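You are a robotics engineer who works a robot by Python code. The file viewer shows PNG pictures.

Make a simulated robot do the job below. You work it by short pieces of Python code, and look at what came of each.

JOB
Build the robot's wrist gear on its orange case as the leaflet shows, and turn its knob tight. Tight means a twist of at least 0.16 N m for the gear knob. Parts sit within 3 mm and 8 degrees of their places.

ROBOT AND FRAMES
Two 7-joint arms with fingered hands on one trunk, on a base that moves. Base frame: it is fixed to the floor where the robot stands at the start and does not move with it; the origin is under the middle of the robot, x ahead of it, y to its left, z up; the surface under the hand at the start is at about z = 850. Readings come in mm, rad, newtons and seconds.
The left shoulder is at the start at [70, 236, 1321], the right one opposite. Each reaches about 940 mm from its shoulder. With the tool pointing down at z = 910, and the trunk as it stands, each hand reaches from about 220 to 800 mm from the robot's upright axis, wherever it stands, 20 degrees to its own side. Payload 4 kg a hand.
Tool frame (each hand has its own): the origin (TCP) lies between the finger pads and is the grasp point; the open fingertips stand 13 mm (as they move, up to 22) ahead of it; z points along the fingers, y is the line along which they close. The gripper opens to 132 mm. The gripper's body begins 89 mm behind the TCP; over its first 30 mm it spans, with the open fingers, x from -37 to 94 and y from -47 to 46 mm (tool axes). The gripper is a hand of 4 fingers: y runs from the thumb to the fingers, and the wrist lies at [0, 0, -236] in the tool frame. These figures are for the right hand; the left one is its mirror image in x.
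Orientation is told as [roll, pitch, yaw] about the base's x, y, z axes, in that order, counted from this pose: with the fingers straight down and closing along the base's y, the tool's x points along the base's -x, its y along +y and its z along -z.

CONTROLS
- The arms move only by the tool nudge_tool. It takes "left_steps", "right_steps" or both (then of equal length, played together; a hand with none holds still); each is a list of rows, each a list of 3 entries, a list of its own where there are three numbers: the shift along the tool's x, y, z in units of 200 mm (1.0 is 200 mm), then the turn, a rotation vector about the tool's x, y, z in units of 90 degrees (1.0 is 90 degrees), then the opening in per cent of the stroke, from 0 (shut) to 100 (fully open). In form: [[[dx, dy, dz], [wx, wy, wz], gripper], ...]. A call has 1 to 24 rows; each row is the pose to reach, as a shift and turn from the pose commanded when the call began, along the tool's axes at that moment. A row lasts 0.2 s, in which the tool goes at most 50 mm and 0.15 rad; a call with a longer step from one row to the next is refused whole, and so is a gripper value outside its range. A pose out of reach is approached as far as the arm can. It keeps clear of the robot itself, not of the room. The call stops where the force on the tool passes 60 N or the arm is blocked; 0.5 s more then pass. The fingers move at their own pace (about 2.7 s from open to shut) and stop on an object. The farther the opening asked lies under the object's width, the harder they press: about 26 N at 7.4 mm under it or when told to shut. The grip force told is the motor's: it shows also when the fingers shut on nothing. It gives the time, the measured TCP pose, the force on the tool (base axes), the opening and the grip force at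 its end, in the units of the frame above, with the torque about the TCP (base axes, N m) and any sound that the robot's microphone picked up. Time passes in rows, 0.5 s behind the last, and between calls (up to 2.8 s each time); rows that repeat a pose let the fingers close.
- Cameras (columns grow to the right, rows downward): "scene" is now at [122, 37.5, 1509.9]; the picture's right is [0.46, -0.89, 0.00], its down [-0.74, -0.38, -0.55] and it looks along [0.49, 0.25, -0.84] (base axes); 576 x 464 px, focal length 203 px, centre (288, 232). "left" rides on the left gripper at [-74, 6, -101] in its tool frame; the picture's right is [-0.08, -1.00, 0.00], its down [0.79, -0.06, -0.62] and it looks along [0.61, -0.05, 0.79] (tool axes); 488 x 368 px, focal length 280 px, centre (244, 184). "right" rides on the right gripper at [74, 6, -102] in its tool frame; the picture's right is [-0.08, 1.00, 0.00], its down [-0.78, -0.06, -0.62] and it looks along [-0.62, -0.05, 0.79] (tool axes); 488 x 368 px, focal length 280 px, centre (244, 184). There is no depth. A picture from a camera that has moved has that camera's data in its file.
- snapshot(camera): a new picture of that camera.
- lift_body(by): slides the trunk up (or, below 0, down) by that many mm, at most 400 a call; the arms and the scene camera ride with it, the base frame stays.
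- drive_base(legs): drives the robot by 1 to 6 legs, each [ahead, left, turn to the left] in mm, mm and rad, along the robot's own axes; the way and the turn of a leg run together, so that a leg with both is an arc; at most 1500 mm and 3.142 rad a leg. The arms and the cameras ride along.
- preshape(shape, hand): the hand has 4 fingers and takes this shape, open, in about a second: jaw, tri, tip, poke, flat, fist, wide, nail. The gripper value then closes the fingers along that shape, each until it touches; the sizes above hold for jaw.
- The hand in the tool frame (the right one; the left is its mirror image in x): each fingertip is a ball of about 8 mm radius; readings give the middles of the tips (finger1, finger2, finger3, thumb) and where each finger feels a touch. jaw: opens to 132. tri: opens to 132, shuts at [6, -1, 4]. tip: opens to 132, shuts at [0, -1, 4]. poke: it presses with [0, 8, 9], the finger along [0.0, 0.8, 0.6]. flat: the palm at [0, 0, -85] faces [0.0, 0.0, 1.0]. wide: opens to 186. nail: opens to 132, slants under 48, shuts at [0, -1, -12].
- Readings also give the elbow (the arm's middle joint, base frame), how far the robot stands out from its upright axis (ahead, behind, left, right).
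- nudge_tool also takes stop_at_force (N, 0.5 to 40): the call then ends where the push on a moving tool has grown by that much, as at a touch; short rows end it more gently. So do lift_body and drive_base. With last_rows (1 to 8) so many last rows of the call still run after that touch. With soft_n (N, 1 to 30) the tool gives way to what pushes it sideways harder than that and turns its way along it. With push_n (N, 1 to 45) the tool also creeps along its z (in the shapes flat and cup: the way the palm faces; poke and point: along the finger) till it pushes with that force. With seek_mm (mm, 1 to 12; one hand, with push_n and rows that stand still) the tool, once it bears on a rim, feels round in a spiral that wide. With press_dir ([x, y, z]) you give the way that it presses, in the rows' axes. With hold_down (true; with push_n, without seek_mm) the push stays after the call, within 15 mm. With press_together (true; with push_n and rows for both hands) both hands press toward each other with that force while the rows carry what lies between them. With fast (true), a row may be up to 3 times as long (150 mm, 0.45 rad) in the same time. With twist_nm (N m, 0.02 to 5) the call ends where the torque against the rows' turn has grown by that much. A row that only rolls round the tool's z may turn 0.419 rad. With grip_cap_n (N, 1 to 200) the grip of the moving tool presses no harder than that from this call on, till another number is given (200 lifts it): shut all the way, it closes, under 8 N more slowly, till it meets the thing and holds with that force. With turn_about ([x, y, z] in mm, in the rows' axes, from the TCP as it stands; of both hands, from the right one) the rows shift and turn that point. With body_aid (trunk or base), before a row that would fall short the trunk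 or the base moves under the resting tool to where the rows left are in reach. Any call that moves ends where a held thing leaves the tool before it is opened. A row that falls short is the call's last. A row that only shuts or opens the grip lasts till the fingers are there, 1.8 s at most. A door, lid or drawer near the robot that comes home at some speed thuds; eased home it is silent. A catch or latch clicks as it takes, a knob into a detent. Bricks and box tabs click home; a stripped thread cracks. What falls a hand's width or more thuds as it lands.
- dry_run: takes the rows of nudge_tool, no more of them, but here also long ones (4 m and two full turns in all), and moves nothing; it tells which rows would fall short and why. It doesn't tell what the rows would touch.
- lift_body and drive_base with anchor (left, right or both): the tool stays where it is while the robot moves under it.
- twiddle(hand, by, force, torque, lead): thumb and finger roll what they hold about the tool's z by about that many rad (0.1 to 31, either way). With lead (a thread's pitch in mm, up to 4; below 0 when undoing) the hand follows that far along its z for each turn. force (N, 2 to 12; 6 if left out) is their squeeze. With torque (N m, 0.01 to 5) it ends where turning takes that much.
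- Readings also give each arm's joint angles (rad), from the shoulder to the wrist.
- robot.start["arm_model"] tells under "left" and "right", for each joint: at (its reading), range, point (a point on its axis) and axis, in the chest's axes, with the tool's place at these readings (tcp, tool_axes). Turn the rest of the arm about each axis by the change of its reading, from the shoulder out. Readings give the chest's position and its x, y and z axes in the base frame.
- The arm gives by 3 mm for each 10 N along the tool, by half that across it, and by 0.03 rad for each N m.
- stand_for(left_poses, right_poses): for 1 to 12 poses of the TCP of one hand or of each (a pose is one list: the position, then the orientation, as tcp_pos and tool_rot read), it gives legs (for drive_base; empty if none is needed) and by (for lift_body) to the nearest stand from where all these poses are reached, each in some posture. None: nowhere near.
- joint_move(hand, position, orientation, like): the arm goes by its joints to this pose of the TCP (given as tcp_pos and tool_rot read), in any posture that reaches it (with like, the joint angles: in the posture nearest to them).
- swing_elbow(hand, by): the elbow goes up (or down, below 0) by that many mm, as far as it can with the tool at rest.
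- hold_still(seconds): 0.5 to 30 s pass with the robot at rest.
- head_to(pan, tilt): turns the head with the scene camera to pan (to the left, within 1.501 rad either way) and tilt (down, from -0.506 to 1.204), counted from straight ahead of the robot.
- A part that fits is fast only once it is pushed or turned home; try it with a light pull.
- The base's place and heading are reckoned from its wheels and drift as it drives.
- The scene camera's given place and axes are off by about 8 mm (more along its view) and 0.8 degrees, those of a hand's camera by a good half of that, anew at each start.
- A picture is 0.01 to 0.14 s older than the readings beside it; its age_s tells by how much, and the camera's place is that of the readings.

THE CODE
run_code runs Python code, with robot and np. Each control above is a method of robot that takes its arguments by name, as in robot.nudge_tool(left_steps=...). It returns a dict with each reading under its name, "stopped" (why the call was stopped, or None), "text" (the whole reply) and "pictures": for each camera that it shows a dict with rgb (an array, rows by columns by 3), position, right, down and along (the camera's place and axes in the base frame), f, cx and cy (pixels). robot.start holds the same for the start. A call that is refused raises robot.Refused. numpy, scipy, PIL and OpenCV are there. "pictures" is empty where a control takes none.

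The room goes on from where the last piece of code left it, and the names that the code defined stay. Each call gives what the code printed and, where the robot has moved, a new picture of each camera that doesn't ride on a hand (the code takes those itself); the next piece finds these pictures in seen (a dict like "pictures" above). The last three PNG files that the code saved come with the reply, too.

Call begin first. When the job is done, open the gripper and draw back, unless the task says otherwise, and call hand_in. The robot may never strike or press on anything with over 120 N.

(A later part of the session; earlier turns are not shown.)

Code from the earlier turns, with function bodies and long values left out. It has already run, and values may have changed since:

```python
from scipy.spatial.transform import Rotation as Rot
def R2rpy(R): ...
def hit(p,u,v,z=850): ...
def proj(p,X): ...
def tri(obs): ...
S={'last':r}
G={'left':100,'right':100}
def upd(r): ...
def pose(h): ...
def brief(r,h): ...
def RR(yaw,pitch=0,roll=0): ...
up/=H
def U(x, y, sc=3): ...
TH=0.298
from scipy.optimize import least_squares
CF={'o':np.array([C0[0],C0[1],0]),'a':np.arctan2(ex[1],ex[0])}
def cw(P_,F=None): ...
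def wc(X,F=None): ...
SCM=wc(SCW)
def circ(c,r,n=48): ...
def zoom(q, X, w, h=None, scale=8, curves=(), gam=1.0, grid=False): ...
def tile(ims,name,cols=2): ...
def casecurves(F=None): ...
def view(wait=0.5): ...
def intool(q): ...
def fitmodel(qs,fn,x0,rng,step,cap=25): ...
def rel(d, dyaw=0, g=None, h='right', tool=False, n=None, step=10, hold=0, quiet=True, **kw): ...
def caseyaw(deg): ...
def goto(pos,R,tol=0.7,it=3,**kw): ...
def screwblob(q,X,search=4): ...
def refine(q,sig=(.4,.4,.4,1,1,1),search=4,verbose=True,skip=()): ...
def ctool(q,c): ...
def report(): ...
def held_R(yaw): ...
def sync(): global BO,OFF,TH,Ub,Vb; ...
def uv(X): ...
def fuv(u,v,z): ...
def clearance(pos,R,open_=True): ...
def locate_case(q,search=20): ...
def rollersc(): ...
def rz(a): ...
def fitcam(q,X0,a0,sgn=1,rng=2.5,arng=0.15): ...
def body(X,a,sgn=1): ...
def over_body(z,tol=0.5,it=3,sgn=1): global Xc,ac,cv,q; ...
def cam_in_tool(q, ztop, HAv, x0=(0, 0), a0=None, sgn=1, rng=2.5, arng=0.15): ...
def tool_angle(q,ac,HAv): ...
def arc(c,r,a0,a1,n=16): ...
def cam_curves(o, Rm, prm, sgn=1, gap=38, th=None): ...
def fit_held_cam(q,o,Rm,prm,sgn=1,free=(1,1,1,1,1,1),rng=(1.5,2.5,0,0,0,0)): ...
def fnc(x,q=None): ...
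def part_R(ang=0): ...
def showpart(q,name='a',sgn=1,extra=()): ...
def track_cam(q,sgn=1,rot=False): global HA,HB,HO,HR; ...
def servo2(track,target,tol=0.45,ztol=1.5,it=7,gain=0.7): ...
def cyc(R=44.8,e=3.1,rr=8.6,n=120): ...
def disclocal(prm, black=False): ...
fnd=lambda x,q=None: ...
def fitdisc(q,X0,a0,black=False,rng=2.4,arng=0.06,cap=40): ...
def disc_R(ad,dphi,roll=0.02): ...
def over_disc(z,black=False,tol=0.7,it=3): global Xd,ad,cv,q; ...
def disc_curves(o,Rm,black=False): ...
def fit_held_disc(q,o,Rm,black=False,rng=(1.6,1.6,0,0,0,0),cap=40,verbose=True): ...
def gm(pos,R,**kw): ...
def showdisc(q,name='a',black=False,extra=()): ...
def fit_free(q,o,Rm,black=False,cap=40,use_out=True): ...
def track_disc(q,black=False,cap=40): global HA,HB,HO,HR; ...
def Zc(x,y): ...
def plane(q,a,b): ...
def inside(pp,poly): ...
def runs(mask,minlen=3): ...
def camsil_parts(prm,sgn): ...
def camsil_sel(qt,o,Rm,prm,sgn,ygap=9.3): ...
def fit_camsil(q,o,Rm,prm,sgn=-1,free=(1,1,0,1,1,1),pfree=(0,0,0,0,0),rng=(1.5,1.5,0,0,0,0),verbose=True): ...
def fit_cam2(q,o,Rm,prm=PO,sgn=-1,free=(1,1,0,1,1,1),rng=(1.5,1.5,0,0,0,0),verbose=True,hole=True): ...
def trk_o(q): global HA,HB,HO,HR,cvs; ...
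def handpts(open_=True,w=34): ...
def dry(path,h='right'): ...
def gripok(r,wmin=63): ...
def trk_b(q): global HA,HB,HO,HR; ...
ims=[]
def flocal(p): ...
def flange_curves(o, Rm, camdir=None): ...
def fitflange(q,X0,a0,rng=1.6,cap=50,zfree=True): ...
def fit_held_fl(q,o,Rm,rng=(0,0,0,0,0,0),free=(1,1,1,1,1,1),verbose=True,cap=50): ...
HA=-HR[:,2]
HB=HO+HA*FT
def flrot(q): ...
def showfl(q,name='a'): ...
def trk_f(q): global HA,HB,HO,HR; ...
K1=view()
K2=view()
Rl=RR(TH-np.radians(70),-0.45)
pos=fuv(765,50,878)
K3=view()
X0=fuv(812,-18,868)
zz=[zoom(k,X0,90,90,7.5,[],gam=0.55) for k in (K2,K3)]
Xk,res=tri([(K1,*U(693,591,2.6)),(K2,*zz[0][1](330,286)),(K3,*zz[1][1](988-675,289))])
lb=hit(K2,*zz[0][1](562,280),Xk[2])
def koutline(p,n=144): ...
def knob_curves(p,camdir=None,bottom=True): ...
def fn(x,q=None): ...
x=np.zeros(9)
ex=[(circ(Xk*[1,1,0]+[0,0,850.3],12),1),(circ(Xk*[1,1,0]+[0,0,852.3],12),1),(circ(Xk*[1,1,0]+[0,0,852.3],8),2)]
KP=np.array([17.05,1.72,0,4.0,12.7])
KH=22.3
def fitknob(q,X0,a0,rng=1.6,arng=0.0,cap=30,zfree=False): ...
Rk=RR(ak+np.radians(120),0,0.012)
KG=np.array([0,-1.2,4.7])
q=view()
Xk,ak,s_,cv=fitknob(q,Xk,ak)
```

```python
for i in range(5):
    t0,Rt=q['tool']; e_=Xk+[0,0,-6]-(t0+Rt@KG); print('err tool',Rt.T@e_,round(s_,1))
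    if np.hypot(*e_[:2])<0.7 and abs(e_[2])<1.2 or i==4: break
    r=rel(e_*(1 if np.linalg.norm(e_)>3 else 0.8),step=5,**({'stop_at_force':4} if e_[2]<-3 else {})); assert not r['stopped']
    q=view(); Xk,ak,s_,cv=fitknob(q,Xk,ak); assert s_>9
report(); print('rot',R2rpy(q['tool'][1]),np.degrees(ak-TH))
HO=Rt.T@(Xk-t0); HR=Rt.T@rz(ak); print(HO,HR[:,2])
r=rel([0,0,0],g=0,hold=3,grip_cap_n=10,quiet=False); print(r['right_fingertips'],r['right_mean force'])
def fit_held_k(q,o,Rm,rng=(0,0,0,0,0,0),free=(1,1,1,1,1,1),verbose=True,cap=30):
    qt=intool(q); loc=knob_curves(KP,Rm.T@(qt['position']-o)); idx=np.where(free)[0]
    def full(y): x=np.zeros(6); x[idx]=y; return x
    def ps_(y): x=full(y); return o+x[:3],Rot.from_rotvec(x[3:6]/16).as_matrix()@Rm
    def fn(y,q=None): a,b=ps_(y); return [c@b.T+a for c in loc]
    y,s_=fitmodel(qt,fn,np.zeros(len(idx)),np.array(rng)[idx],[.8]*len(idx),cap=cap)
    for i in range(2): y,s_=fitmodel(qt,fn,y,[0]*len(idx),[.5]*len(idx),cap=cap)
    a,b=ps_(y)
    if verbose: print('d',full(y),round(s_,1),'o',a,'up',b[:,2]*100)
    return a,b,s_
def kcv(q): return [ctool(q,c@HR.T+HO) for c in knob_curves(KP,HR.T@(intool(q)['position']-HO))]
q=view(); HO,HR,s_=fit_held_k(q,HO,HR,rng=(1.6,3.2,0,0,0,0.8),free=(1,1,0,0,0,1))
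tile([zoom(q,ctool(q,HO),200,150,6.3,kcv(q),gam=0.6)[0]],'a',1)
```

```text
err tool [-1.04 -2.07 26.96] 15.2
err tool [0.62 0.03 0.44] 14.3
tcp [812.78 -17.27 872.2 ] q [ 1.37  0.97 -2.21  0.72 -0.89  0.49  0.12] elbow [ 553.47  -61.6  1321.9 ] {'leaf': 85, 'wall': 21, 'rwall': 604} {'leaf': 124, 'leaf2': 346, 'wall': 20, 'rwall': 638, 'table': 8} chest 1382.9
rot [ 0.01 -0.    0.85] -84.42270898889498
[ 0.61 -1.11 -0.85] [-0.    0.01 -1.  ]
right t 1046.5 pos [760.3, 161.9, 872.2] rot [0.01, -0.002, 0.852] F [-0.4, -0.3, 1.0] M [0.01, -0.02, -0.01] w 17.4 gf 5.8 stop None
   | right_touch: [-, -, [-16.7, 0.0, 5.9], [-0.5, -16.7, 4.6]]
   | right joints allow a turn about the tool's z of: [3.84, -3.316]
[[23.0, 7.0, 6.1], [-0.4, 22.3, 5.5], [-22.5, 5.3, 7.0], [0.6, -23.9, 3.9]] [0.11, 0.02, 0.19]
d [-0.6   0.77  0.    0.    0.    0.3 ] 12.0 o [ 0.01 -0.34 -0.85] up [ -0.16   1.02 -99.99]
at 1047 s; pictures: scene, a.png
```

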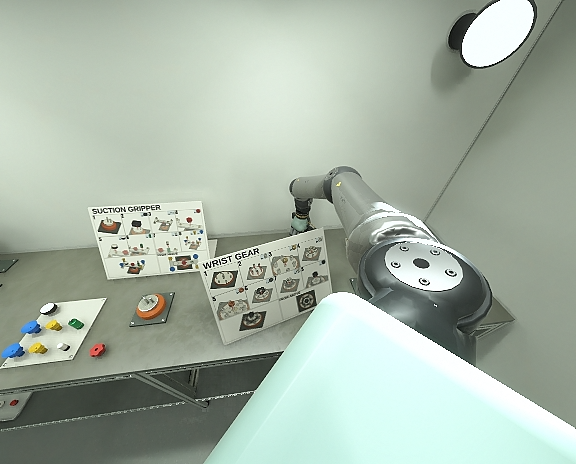

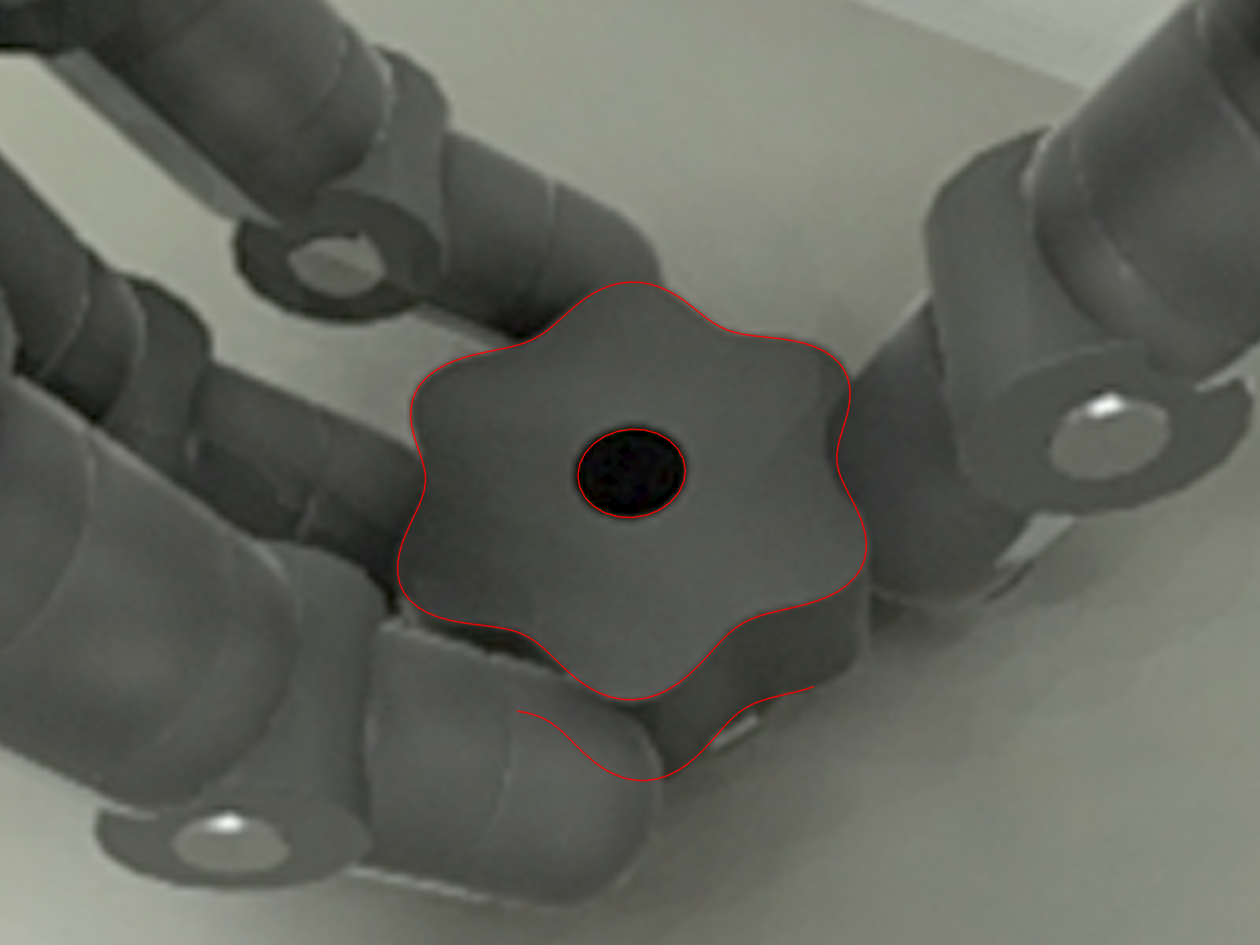

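```python
r=rel([0,0,0],hold=6,quiet=False); print(r['right_fingertips'],r['right_mean force'])
q=view(); HO,HR,s_=fit_held_k(q,HO,HR,rng=(.8,.8,0,0,0,0),free=(1,1,0,0,0,1))
o,Rm,s_=fit_held_k(q,HO,HR)
tile([zoom(q,ctool(q,HO),200,150,6.3,kcv(q),gam=0.6)[0]],'a',1)
```

```text
right t 1048.5 pos [760.4, 161.9, 872.1] rot [0.01, -0.002, 0.852] F [0.0, 1.3, -0.2] M [0.02, -0.01, 0.0] w 17.5 gf 7.6 stop None
   | right_touch: [[18.1, 2.7, 5.0], [0.2, 15.3, 4.7], [-17.4, 0.0, 5.1], [-0.6, -15.6, 3.6]]
   | right joints allow a turn about the tool's z of: [3.84, -3.316]
[[23.6, 6.1, 5.7], [-0.6, 20.8, 4.7], [-22.9, 3.7, 4.7], [-0.2, -23.3, 3.6]] [-0.06, 0.13, 0.17]
d [ 0.14 -0.04  0.    0.    0.   -0.07] 11.6 o [ 0.15 -0.38 -0.85] up [ -0.16   1.02 -99.99]
d [ 0.45  0.02 -0.68  0.35  0.08  0.09] 11.8 o [ 0.6  -0.37 -1.54] up [ -0.66   3.23 -99.95]
at 1049 s; pictures: scene, a.png
```

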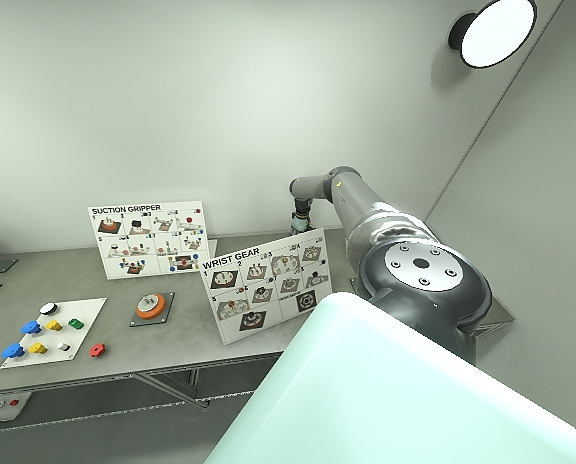

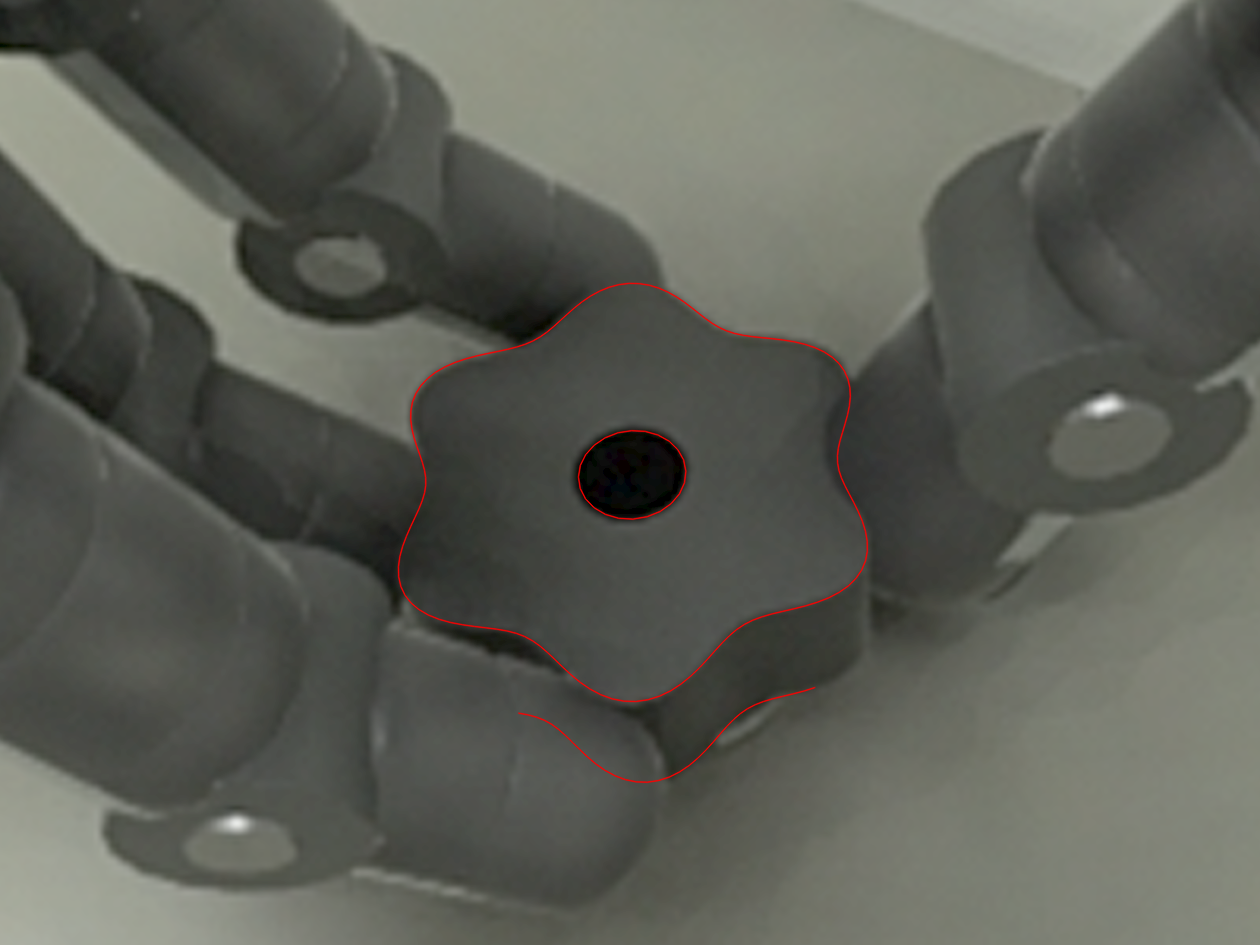

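```python
r=rel([0,0,12],step=4); gripok(r,10)
q=view(); o,Rm,s_=fit_held_k(q,HO,HR)
r=goto(fuv(780,-40,915),RR(TH+0.5),it=0,step=15,minclr=10); gripok(r,10)
for u_,v_,z_,y_ in [(750,-80,925,0.3),(680,-180,955,0.1),(570,-255,985,0)]:
    r=goto(fuv(u_,v_,z_),RR(TH+y_),it=0,step=22); gripok(r,10); report()
goto(cw([-40,-45,1000]),RR(caseyaw(0)),it=0); report()
q=view()
try: locate_case(q)
finally: tile([zoom(q,(244,184),488,368,2.4,casecurves(),gam=0.9)[0]],'b',1)
o,Rm,s_=fit_held_k(q,HO,HR)
```

```text
w 17.4 gf 8.7 Fz -0.7 [[18.1, 1.5, 5.6], [-0.2, 15.1, 4.2], [-18.0, -0.8, 5.4], [-1.1, -15.5, 3.6]]
d [-0.15  0.27  0.2   0.27  0.13 -0.07] 11.6 o [ 0.   -0.11 -0.66] up [ -0.94   2.73 -99.96]
w 16.1 gf 10.2 Fz 0.4 [[18.3, 2.2, 3.7], [0.3, 14.3, 5.2], [-17.8, -0.2, 4.8], [-0.8, -16.1, 3.6]]
w 16.1 gf 9.8 Fz 0.2 [[17.8, 1.2, 4.4], [0.0, 14.5, 5.4], [-17.7, -0.1, 5.5], [-0.4, -16.8, 3.0]]
tcp [750.29 -80.13 925.9 ] q [ 1.57  1.37 -2.09  1.23 -1.08  0.16  0.38] elbow [ 516.22 -180.96 1366.6 ] {'leaf': 77, 'wall': 84, 'rwall': 479} {'leaf': 56, 'leaf2': 407, 'wall': 81, 'rwall': 585, 'table': 62} chest 1383.2
w 16.7 gf 10.5 Fz -0.7 [[18.1, 1.2, 4.0], [-0.2, 15.5, 4.0], [-18.0, 1.1, 5.3], [-1.0, -16.4, 3.0]]
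tcp [ 680.79 -180.59  957.6 ] q [ 1.6   1.75 -1.96  1.49 -1.22  0.02  0.42] elbow [ 433.13 -281.53 1370.4 ] {'leaf': 116, 'wall': 155, 'rwall': 380} {'leaf': 93, 'leaf2': 516, 'wall': 152, 'rwall': 482, 'table': 94} chest 1383.2
w 16.2 gf 9.8 Fz 0.3 [[18.2, 2.1, 5.4], [0.4, 14.9, 3.1], [-18.6, 0.3, 4.7], [-1.4, -15.8, 3.2]]
tcp [ 567.63 -255.57  982.5 ] q [ 1.49  2.14 -1.84  1.81 -1.23 -0.04  0.44] elbow [ 318.01 -342.92 1392.6 ] {'leaf': 199, 'wall': 269, 'rwall': 315} {'leaf': 141, 'leaf2': 614, 'wall': 267, 'rwall': 407, 'table': 118} chest 1387.5
tcp [ 455.9 -223.9 1001.6] q [ 1.33  2.37 -1.8   2.23 -1.15 -0.09  0.59] elbow [ 240.05 -356.69 1436.1 ] {'leaf': 234, 'wall': 373, 'rwall': 303} {'leaf': 139, 'leaf2': 624, 'wall': 377, 'rwall': 439, 'table': 137} chest 1384.9
case: n 4 score 144 shift [ 0.94 -0.35] turn -0.002 dz -0.06 res 2.78
Traceback (most recent call last):
  File "code175", line 9, in <module>
    try: locate_case(q)
         ~~~~~~~~~~~^^^
  File "code65", line 22, in locate_case
    _lc(q,search); sync()
    ~~~^^^^^^^^^^
  File "code52", line 22, in locate_case
    assert len(ob)>=3 and np.abs(so.fun[:-1]).max()*.15<1.0
           ^^^^^^^^^^^^^^^^^^^^^^^^^^^^^^^^^^^^^^^^^^^^^^^^
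AssertionError
at 1059 s; pictures: scene, b.png
```

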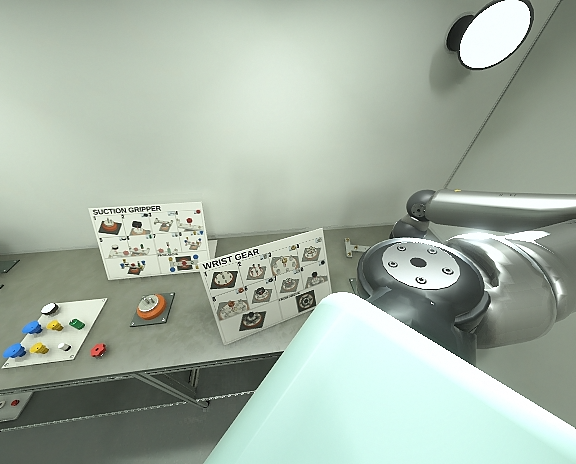

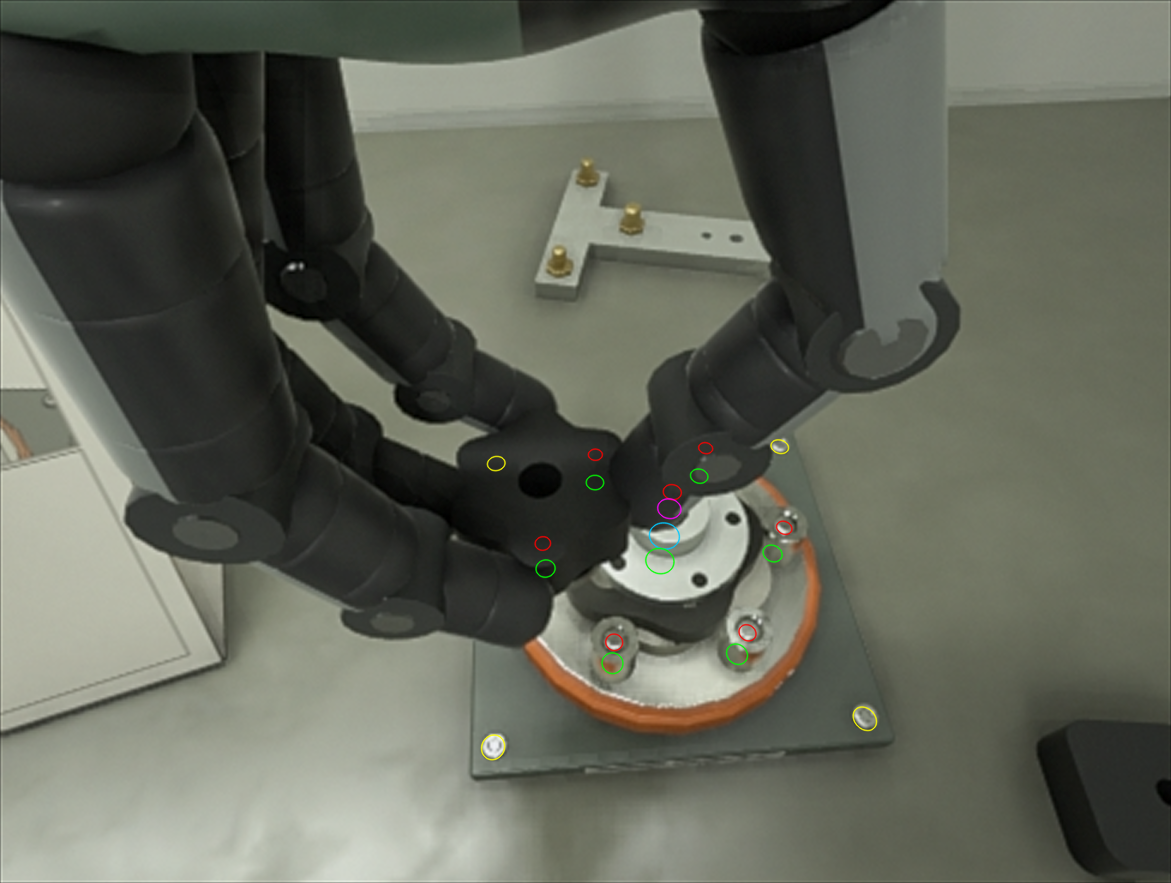

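```python
def locate3(q,idx,search=5):
    ob=[(j,screwblob(q,cw(SCM[j]),search)) for j in idx]; ob=[(j,b) for j,b in ob if b]
    def F_(x): return dict(o=CF['o']+[x[0],x[1],0],a=CF['a']+x[2]/90)
    so=least_squares(lambda x:np.concatenate([proj(q,cw(SCM[j],F_(x)))-b for j,b in ob]),np.zeros(3)); print([j for j,b in ob],so.x,np.abs(so.fun).max())
    assert len(ob)>=3 and np.abs(so.fun).max()<1; F=F_(so.x); CF['o']=F['o']; CF['a']=F['a']; sync()
locate3(q,(1,2,3))
up=np.array([-0.006,0.02,-1]); up/=np.linalg.norm(up)
HR=Rot.align_vectors([up],[HR[:,2]])[0].as_matrix()@HR; HO=np.array([0.1,-0.2,-0.8]); HA=-HR[:,2]; HB=HO+HA*KH
ims=[]
for yw in (60,120,160):
    Rp=held_R(caseyaw(yw)); goto(cw([0,0,945])-Rp@HB,Rp,it=0,step=20); report()
    q=refine(view()); o,Rm,s_=fit_held_k(q,HO,HR); ims.append(zoom(q,ctool(q,HO),130,110,3.5,[ctool(q,c@Rm.T+o) for c in knob_curves(KP,Rm.T@(intool(q)['position']-o))],gam=0.5)[0])
tile(ims,'a',3)
```

```text
[2, 3] [ 0.75 -0.08  0.24] 0.08577891840937468
Traceback (most recent call last):
  File "code176", line 7, in <module>
    locate3(q,(1,2,3))
    ~~~~~~~^^^^^^^^^^^
  File "code176", line 6, in locate3
    assert len(ob)>=3 and np.abs(so.fun).max()<1; F=F_(so.x); CF['o']=F['o']; CF['a']=F['a']; sync()
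           ^^^^^^^^^^^^^^^^^^^^^^^^^^^^^^^^^^^^^
AssertionError
at 1059 s; pictures: none, as the robot has not moved
```

```python
CF['o']=CF['o']+[0.75,-0.08,0]; CF['a']+=0.1/90; sync()
up=np.array([-0.006,0.02,-1]); up/=np.linalg.norm(up)
HR=Rot.align_vectors([up],[HR[:,2]])[0].as_matrix()@HR; HO=np.array([0.1,-0.2,-0.8]); HA=-HR[:,2]; HB=HO+HA*KH
ims=[]
for yw in (60,120,150):
    Rp=held_R(caseyaw(yw)); goto(cw([0,0,945])-Rp@HB,Rp,it=0,step=20); report()
    q=refine(view()); o,Rm,s_=fit_held_k(q,HO,HR); ims.append(zoom(q,ctool(q,HO),130,110,3.5,[ctool(q,c@Rm.T+o) for c in knob_curves(KP,Rm.T@(intool(q)['position']-o))],gam=0.5)[0])
tile(ims,'a',3)
tile([zoom(q,(244,184),488,368,2.6,rollersc()+[(cw(circ(s_,4)),4) for s_ in SCM]+[(cw(circ([0,0,913],14)),1),cw(circ([0,0,923],3))],gam=0.6)[0]],'b',1)
```

```text
tcp [ 504.06 -266.86  967.  ] q [ 1.23  2.23 -1.88  1.95 -0.97  0.01 -0.58] elbow [ 291.47 -345.37 1445.5 ] {'leaf': 224, 'wall': 327, 'rwall': 315} {'leaf': 162, 'leaf2': 655, 'wall': 326, 'rwall': 366, 'table': 103} chest 1388.7
screws [1, 3] res 0.15 shift [ 0.48 -0.22 -0.44]
d [ 0.26 -0.09 -0.44  0.07 -0.03 -0.21] 15.9 o [ 0.36 -0.29 -1.24] up [ -0.36   2.46 -99.97]
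tcp [ 504.12 -265.75  966.  ] q [ 1.06  2.19 -1.83  1.97 -0.86  0.03 -1.57] elbow [ 308.12 -333.46 1465.8 ] {'leaf': 220, 'wall': 328, 'rwall': 325} {'leaf': 163, 'leaf2': 646, 'wall': 325, 'rwall': 365, 'table': 102} chest 1388.3
screws [0, 2] res 0.285 shift [ 0.02 -0.24 -1.06]
d [ 1.05 -0.21 -1.65  0.15  0.36 -0.03] 15.8 o [ 1.15 -0.41 -2.45] up [ -2.85   2.96 -99.92]
tcp [ 501.61 -263.72  965.6 ] q [ 0.98  2.18 -1.81  1.99 -0.8   0.03 -2.06] elbow [ 319.58 -329.26 1482.8 ] {'leaf': 217, 'wall': 329, 'rwall': 331} {'leaf': 151, 'leaf2': 637, 'wall': 298, 'rwall': 395, 'table': 101} chest 1388.9
screws [0, 2] res 0.12 shift [ 0.74 -0.99 -0.36]
d [ 0.13 -0.04 -0.29  0.41 -0.01  0.08] 14.7 o [ 0.23 -0.24 -1.09] up [ -0.54   4.57 -99.89]
at 1066 s; pictures: scene, a.png, b.png
```

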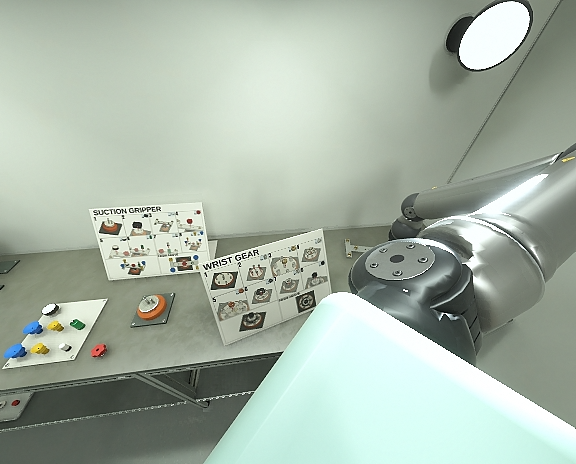

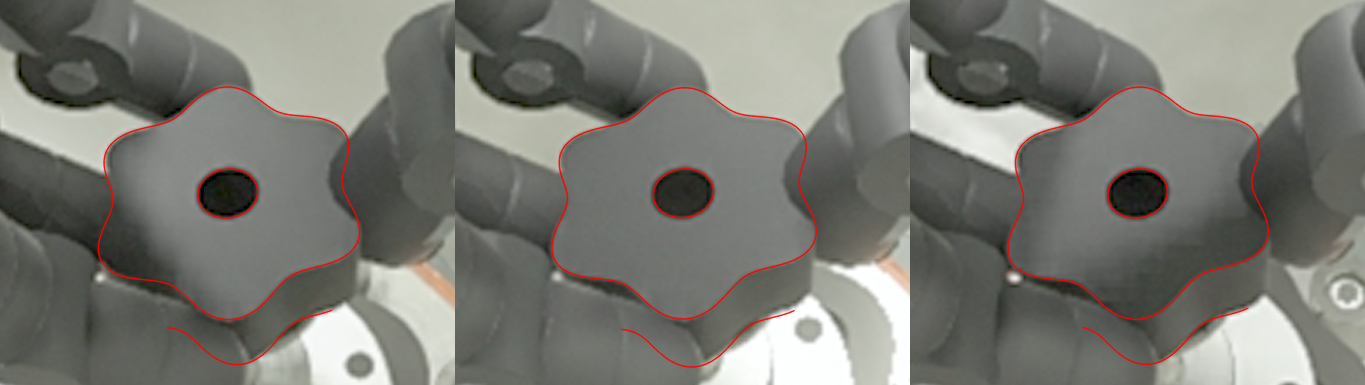

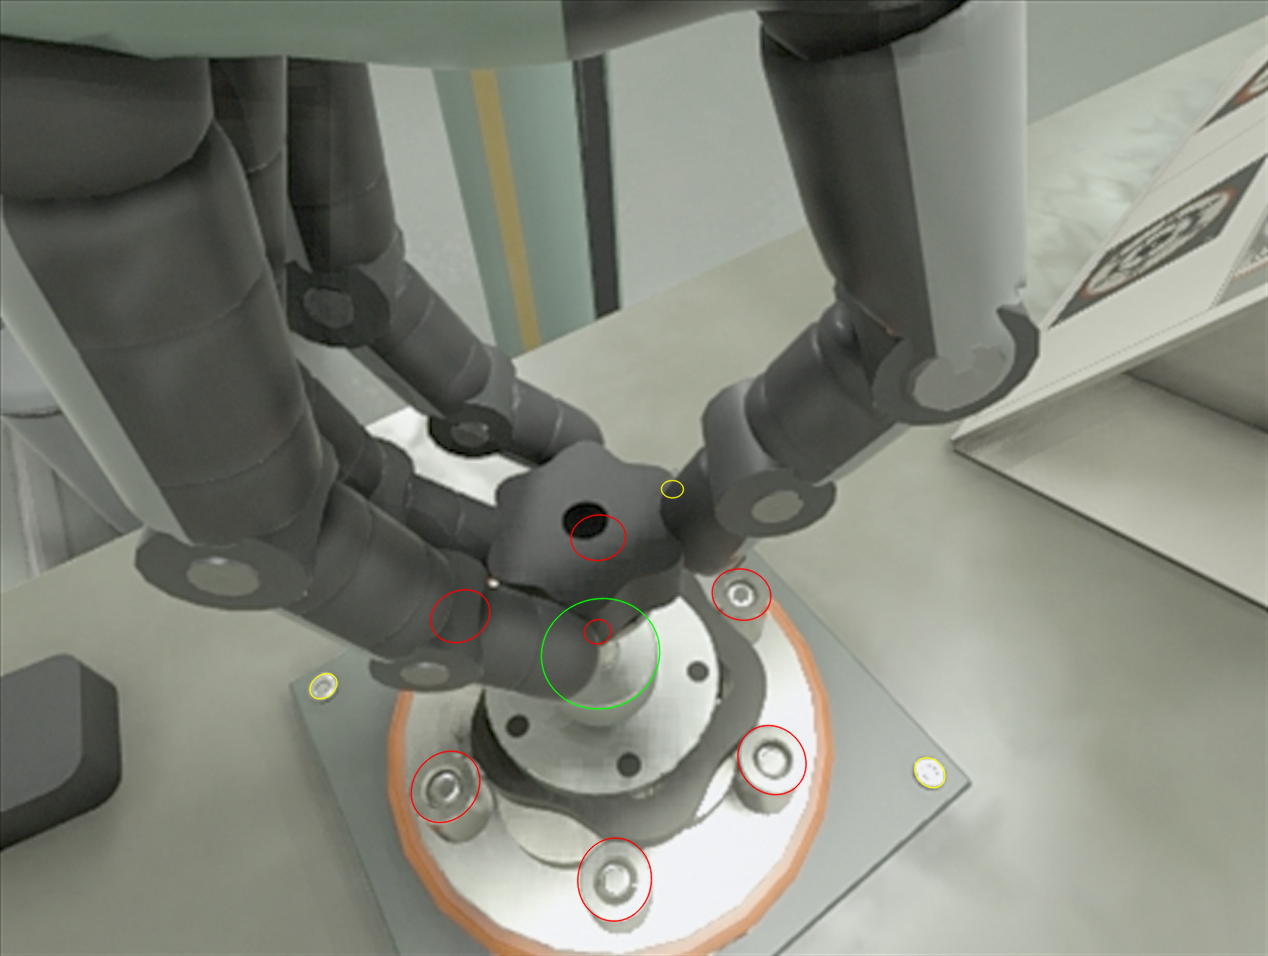

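```python
up=np.array([-0.008,0.028,-1]); up/=np.linalg.norm(up)
HR=Rot.align_vectors([up],[HR[:,2]])[0].as_matrix()@HR; HO=np.array([0.2,-0.25,-1.0]); HA=-HR[:,2]; HB=HO+HA*KH
def trk_k(q):
    global HO,HR,HA,HB
    o,Rm,s_=fit_held_k(q,HO,HR,free=(1,1,0,0,0,1),verbose=False)
    assert np.abs(o-HO).max()<1.8 and s_>7,('slip',o-HO,s_)
    d=o-HO; HO,HR=o,Rm; HA=-HR[:,2]; HB=HO+HA*KH; return d[:2],s_
Rp=held_R(caseyaw(150)); goto(cw([0,0,927])-Rp@HB,Rp,it=1,step=6)
q,e_=servo2(trk_k,cw([0,0,925.5]),tol=0.4,ztol=1.0,it=6,gain=0.8)
print('axis',q['tool'][1]@HA*100)
def showk(q,name='a'):
    tile([zoom(q,(244,160),300,260,4.4,rollersc()+[(cw(circ(s_,4)),4) for s_ in SCM]+[(cw(circ([0.3,-0.4,901.3],29)),2)]+[(c,1) for c in kcv(q)],gam=0.55)[0]],name,1)
showk(q)
```

```text
err(case) [ 0.99  0.38 -1.44] n 2 trk [-0.06  0.05] 13.3 F [0.19, 0.03, -0.37]
  err(case) [ 0.95  0.32 -1.47] n 2 trk [-0.    0.01] 13.8 F [-0.23, 0.01, -0.14]
  err(case) [-0.29  0.06  0.15] n 3 trk [ 0.   -0.01] 13.5 F [-0.2, 0.04, -0.11]
axis [   0.01   -0.36 -100.  ]
at 1070 s; pictures: scene, a.png
```

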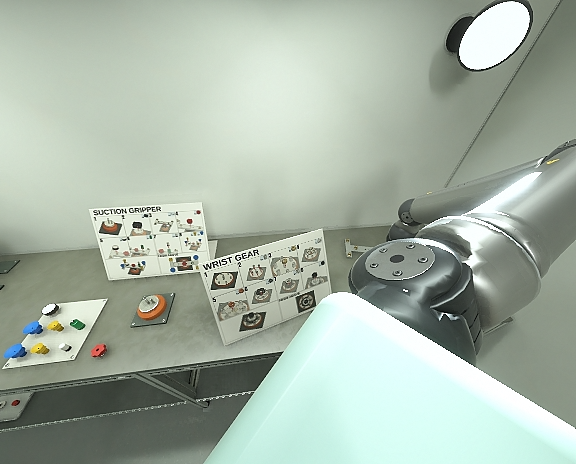

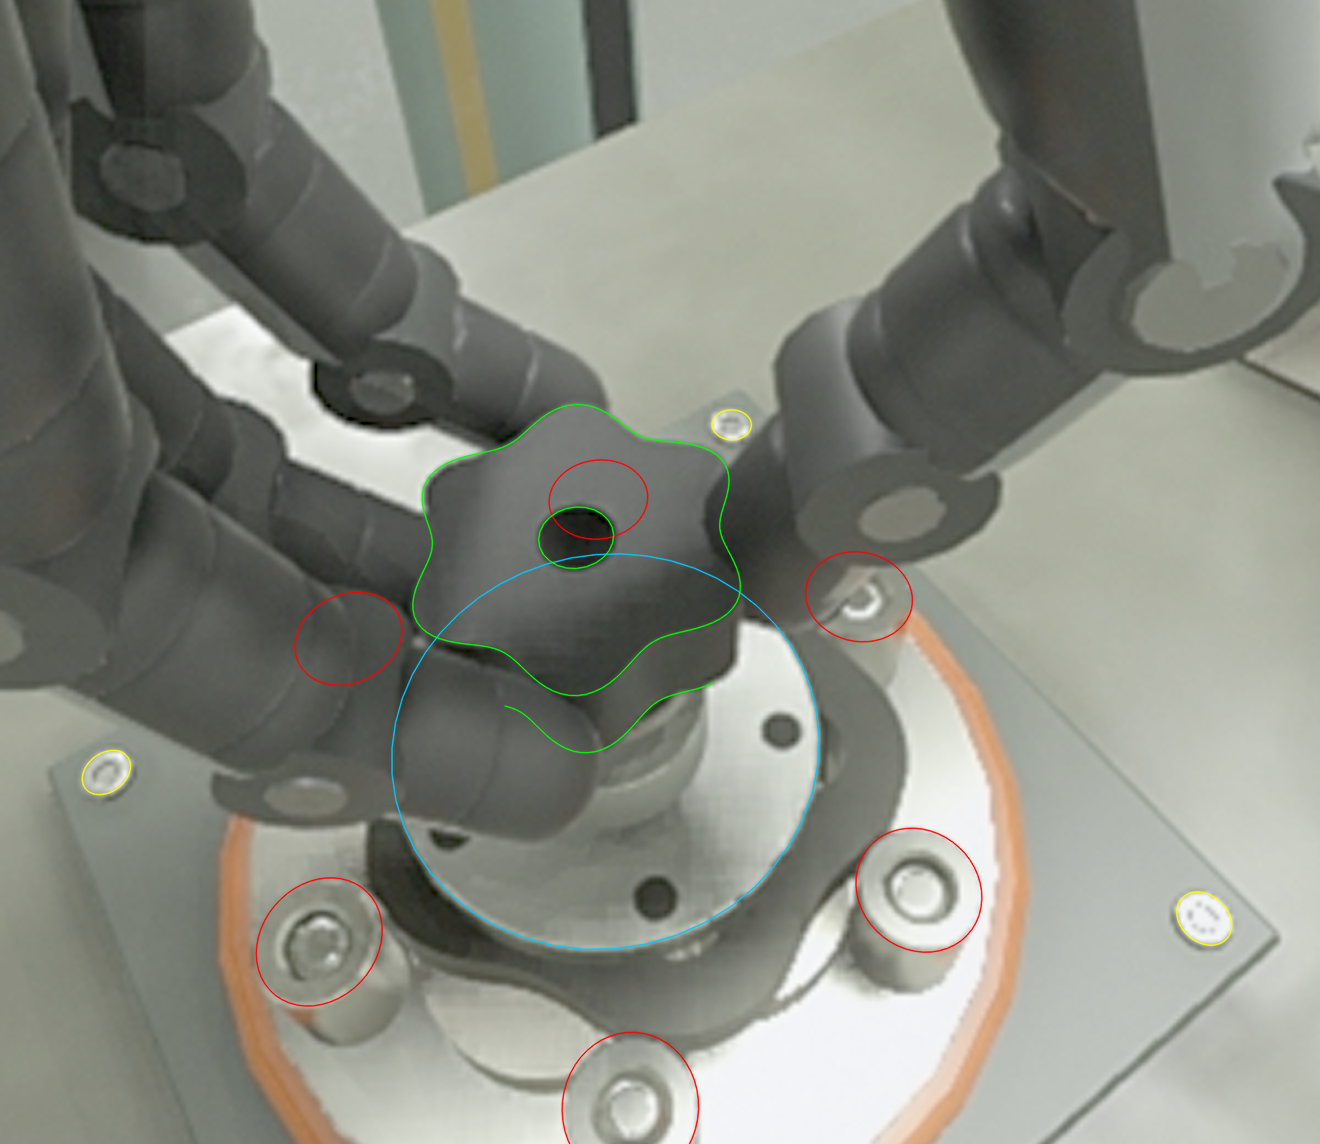

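```python
dn=[float(x) for x in HA]
r=rel([0,0,0],hold=9,push_n=3,press_dir=dn,quiet=False)
q=refine(view()); print(trk_k(q)); o,Rm,s_=fit_held_k(q,HO,HR)
print('HB',wc(ctool(q,HB)),'axis',q['tool'][1]@HA*100,S['last']['right_mean force'])
showk(q)
```

```text
right t 1072.2 pos [515.3, -150.4, 940.6] rot [0.031, -0.006, 2.842] F [-1.5, 0.0, 4.5] M [-0.03, -0.01, -0.02] w 16.3 gf 10.1 stop None
   | right_touch: [[18.0, 2.7, 4.6], [0.0, 15.4, 4.3], [-18.2, 0.3, 5.1], [-0.5, -16.3, 3.4]]
   | right joints allow a turn about the tool's z of: [5.236, -1.047]
screws [0, 2, 3] res 0.435 shift [-0.01 -0.96 -0.04]
(array([-0.24,  0.16]), np.float64(13.103469848810743))
d [ 0.46 -0.02 -0.67  0.13 -0.18  0.27] 13.5 o [ 0.36 -0.07 -1.67] up [  0.25   3.62 -99.93]
HB [  0.15  -0.34 919.15] axis [   0.08   -0.3  -100.  ] [-0.38, -0.12, 3.45]
at 1073 s; pictures: scene, a.png
```

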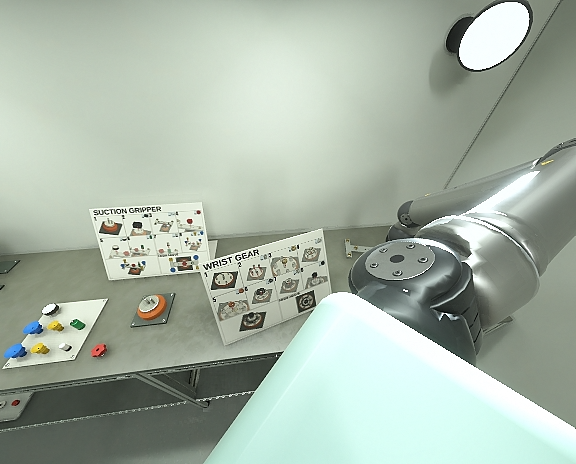

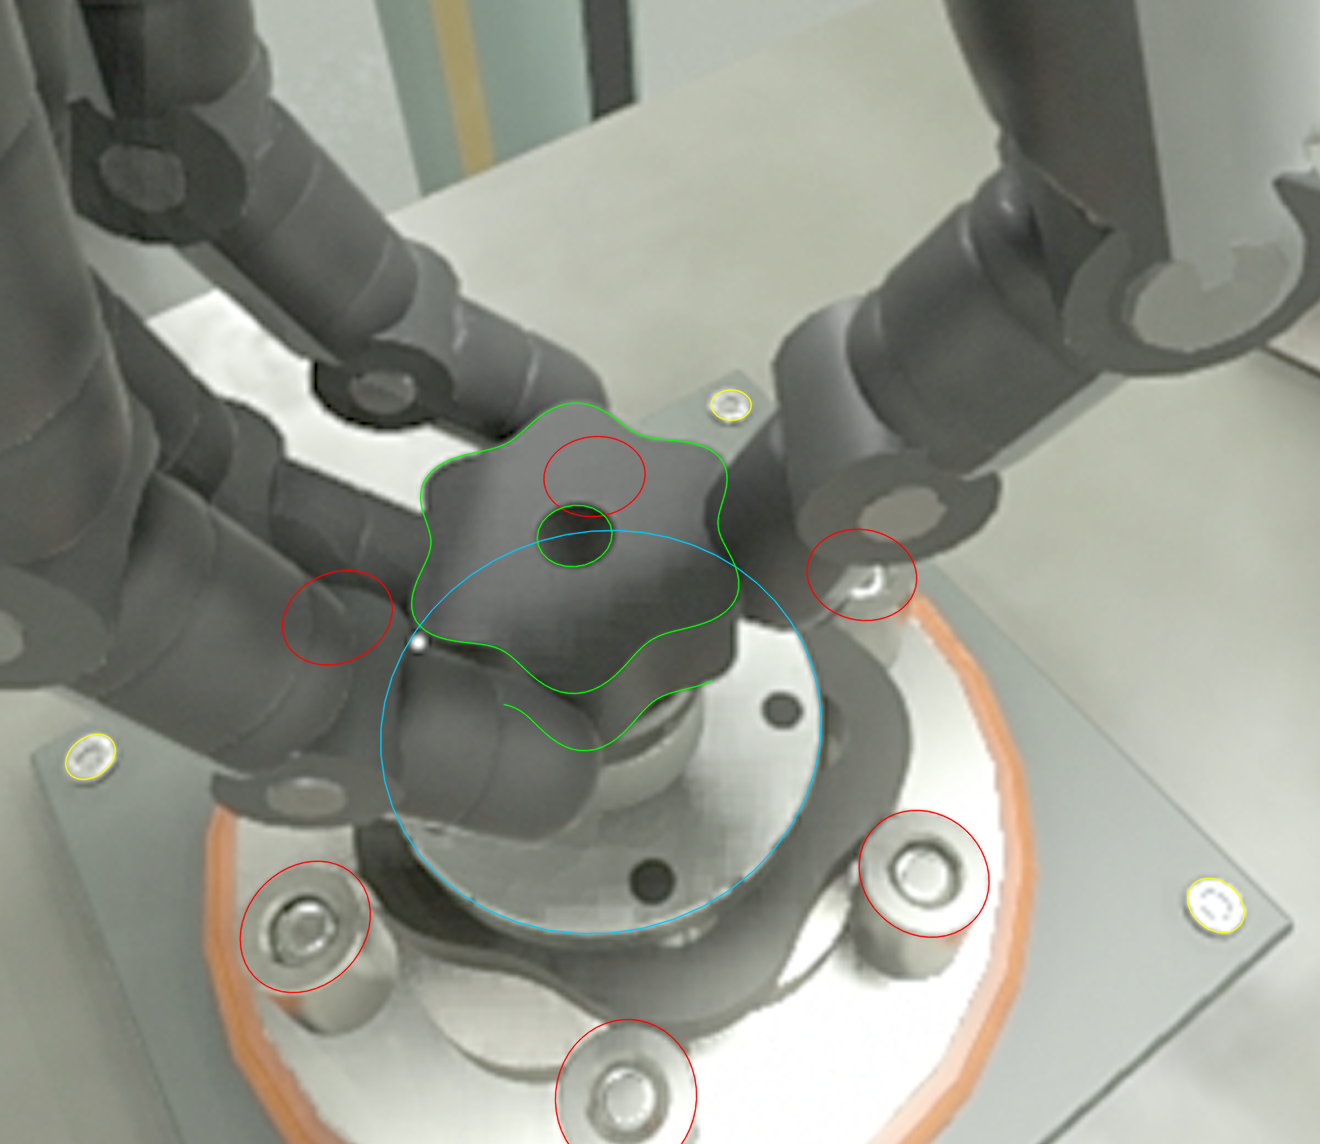

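```python
def screw(ang,per=0.12,push=3,twist=0.1,hold=0,**kw):
    n=int(np.ceil(abs(ang)/per)); assert n+hold<=24
    rows=[[[0,0,0],[float(v) for v in HA*ang*k/n/(np.pi/2)],float(G['right'])] for k in range(1,n+1)]; rows+=[rows[-1]]*hold
    if push: kw.update(push_n=push,press_dir=[float(v) for v in HA])
    if twist: kw.update(twist_nm=twist)
    y0=S['last']['right_joint angles'][6]; R_a=pose('right')[1]
    r=upd(robot.nudge_tool(right_steps=rows,turn_about=[float(v) for v in HO+HA*12],**kw))
    brief(r,'right'); print('   turned j7',round(r['right_joint angles'][6]-y0,3),'j7',r['right_joint angles'][6],[l for l in r['text'].split('\n') if 'sound' in l.lower() or 'heard' in l.lower()])
    return r
def kstate():
    global q
    q=refine(view(),verbose=False)
    o,Rm,s_=fit_held_k(q,HO,HR,free=(1,1,0,0,0,1),rng=(.8,.8,0,0,0,0.8),verbose=False)
    print('knob bottom',wc(ctool(q,o+HA*KH)),'slip',o-HO,np.degrees(Rot.from_matrix(HR.T@Rm).as_rotvec()[2]).round(1),'score',round(s_,1),'n',q.get('nscrew'),'F',S['last']['right_mean force'],'M',S['last']['right_moment'])
r=screw(2.1); kstate(); showk(q)
```

```text
right t 1076.7 pos [516.0, -149.4, 940.6] rot [0.031, -0.006, 0.744] F [3.9, -0.3, 2.5] M [0.01, -0.03, 0.03] w 16.8 gf 10.4 stop None
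   | right_touch: [[18.4, 2.2, 5.0], [-0.4, 14.6, 4.4], [-18.2, -1.1, 5.5], [-0.2, -15.8, 2.3]]
   | right joints allow a turn about the tool's z of: [3.142, -3.142]
   turned j7 2.001 j7 -0.052 []
knob bottom [ -0.34   0.52 918.49] slip [-0.2  -0.29  0.  ] 0.3 score 11.9 n 2 F [2.98, 0.76, 2.36] M [-0.02, -0.03, 0.0]
at 1077 s; pictures: scene, a.png
```

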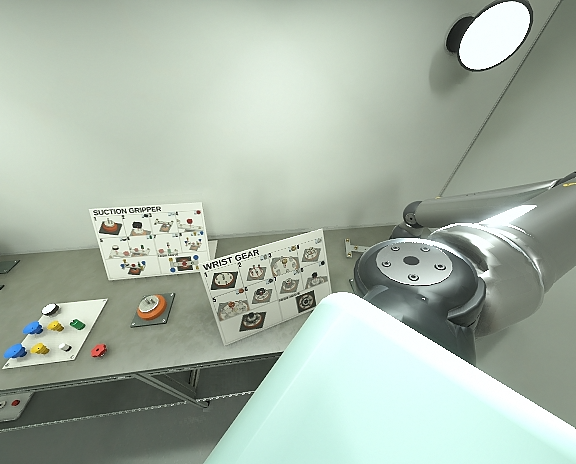

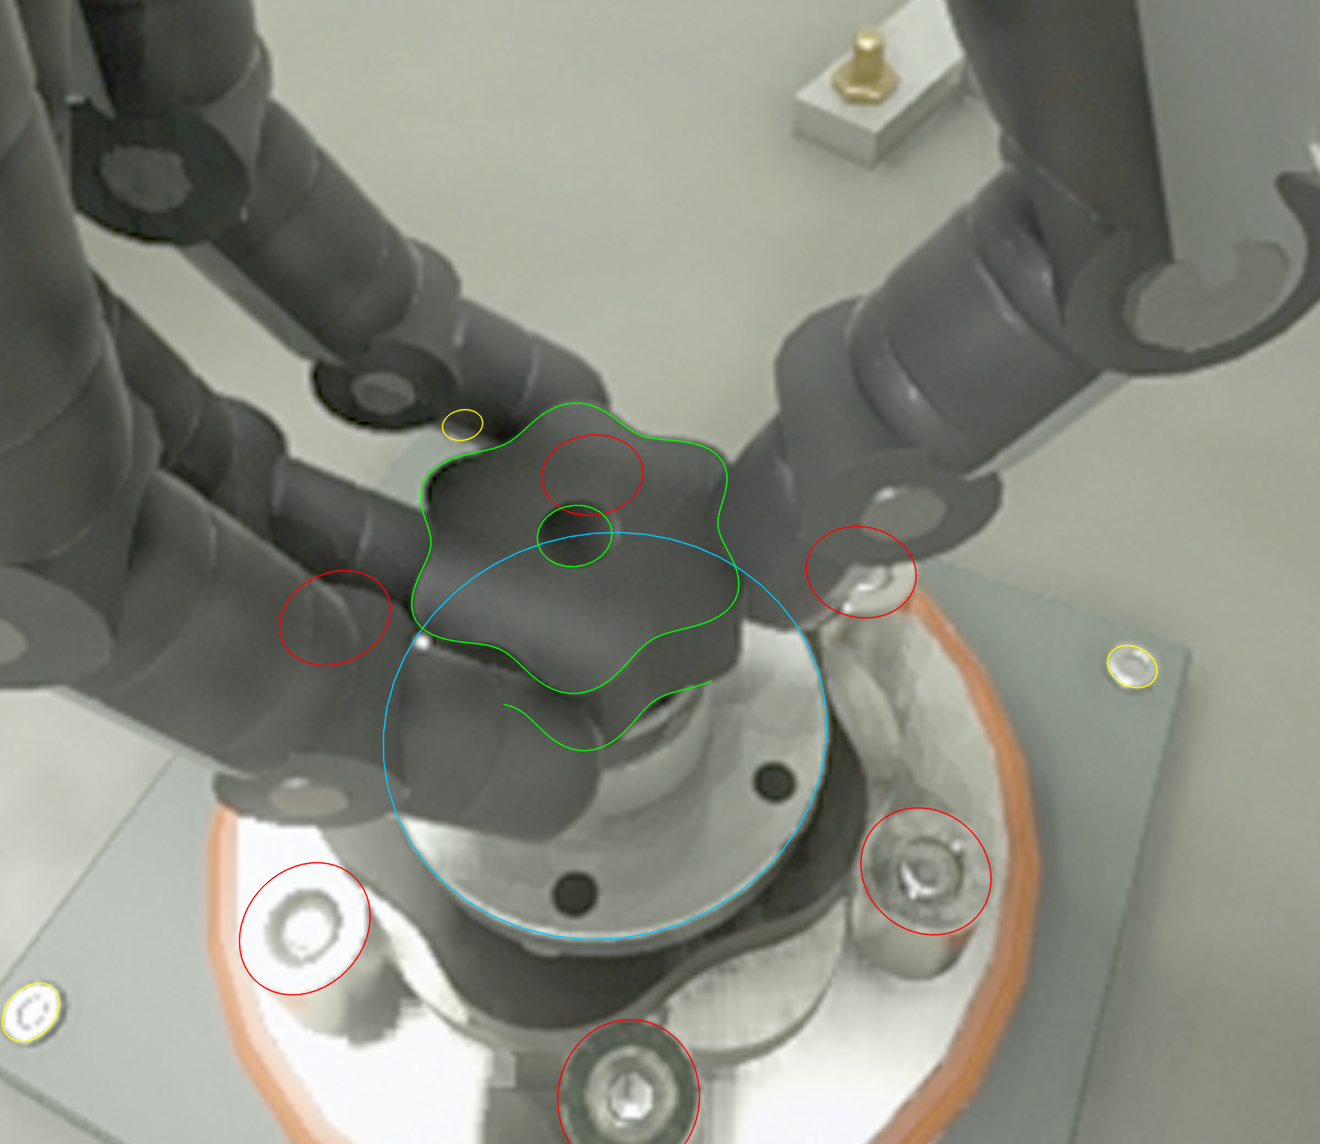

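```python
def relieve(th=1.8):
    F=np.array(S['last']['right_mean force'])*[1,1,0]
    if np.linalg.norm(F)>th:
        r=rel(F*0.25,hold=2); print('   relieved',F[:2],'->',r['right_mean force'])
relieve()
r=screw(1.4); kstate(); assert not r['stopped']
relieve()
r=screw(1.4); kstate(); showk(q); report()
```

```text
relieved [2.98 0.76] -> [1.11, 1.04, 2.04]
right t 1080.8 pos [515.6, -149.1, 938.9] rot [0.027, -0.004, -0.654] F [1.1, -1.2, 2.0] M [0.0, -0.01, 0.06] w 16.8 gf 10.4 stop None
   | right_touch: [[18.3, 2.2, 4.7], [0.2, 15.2, 4.4], [-17.9, -1.0, 4.9], [0.9, -15.9, 3.2]]
   | right joints allow a turn about the tool's z of: [1.745, -4.538]
   turned j7 1.353 j7 1.299 []
knob bottom [  0.53   0.65 918.01] slip [-0.29 -0.28  0.  ] 0.4 score 10.3 n 2 F [2.79, -1.94, 1.64] M [0.01, 0.02, 0.07]
   relieved [ 2.79 -1.94] -> [0.77, 0.26, 1.42]
right t 1085.0 pos [516.3, -151.5, 939.1] rot [0.025, -0.008, -2.055] F [-1.2, -0.8, 2.6] M [-0.02, -0.02, 0.03] w 17.6 gf 9.4 stop None
   | right_touch: [[18.8, 2.3, 3.8], [0.2, 14.5, 3.9], [-18.4, -0.9, 4.3], [-1.1, -15.8, 2.8]]
   | right joints allow a turn about the tool's z of: [0.349, -5.934]
   turned j7 1.384 j7 2.681 []
knob bottom [  0.86  -0.28 917.46] slip [-0.25 -0.38  0.  ] 1.1 score 11.4 n 2 F [-0.35, -0.31, 2.51] M [-0.02, 0.01, 0.05]
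tcp [ 503.26 -266.78  939.2 ] q [ 1.53  2.27 -2.03  1.93 -1.09 -0.16  2.68] elbow [ 265.63 -353.09 1384.6 ] {'leaf': 210, 'wall': 333, 'rwall': 307} {'leaf': 127, 'leaf2': 610, 'wall': 312, 'rwall': 399, 'table': 75} chest 1388.9
at 1085 s; pictures: scene, a.png
```

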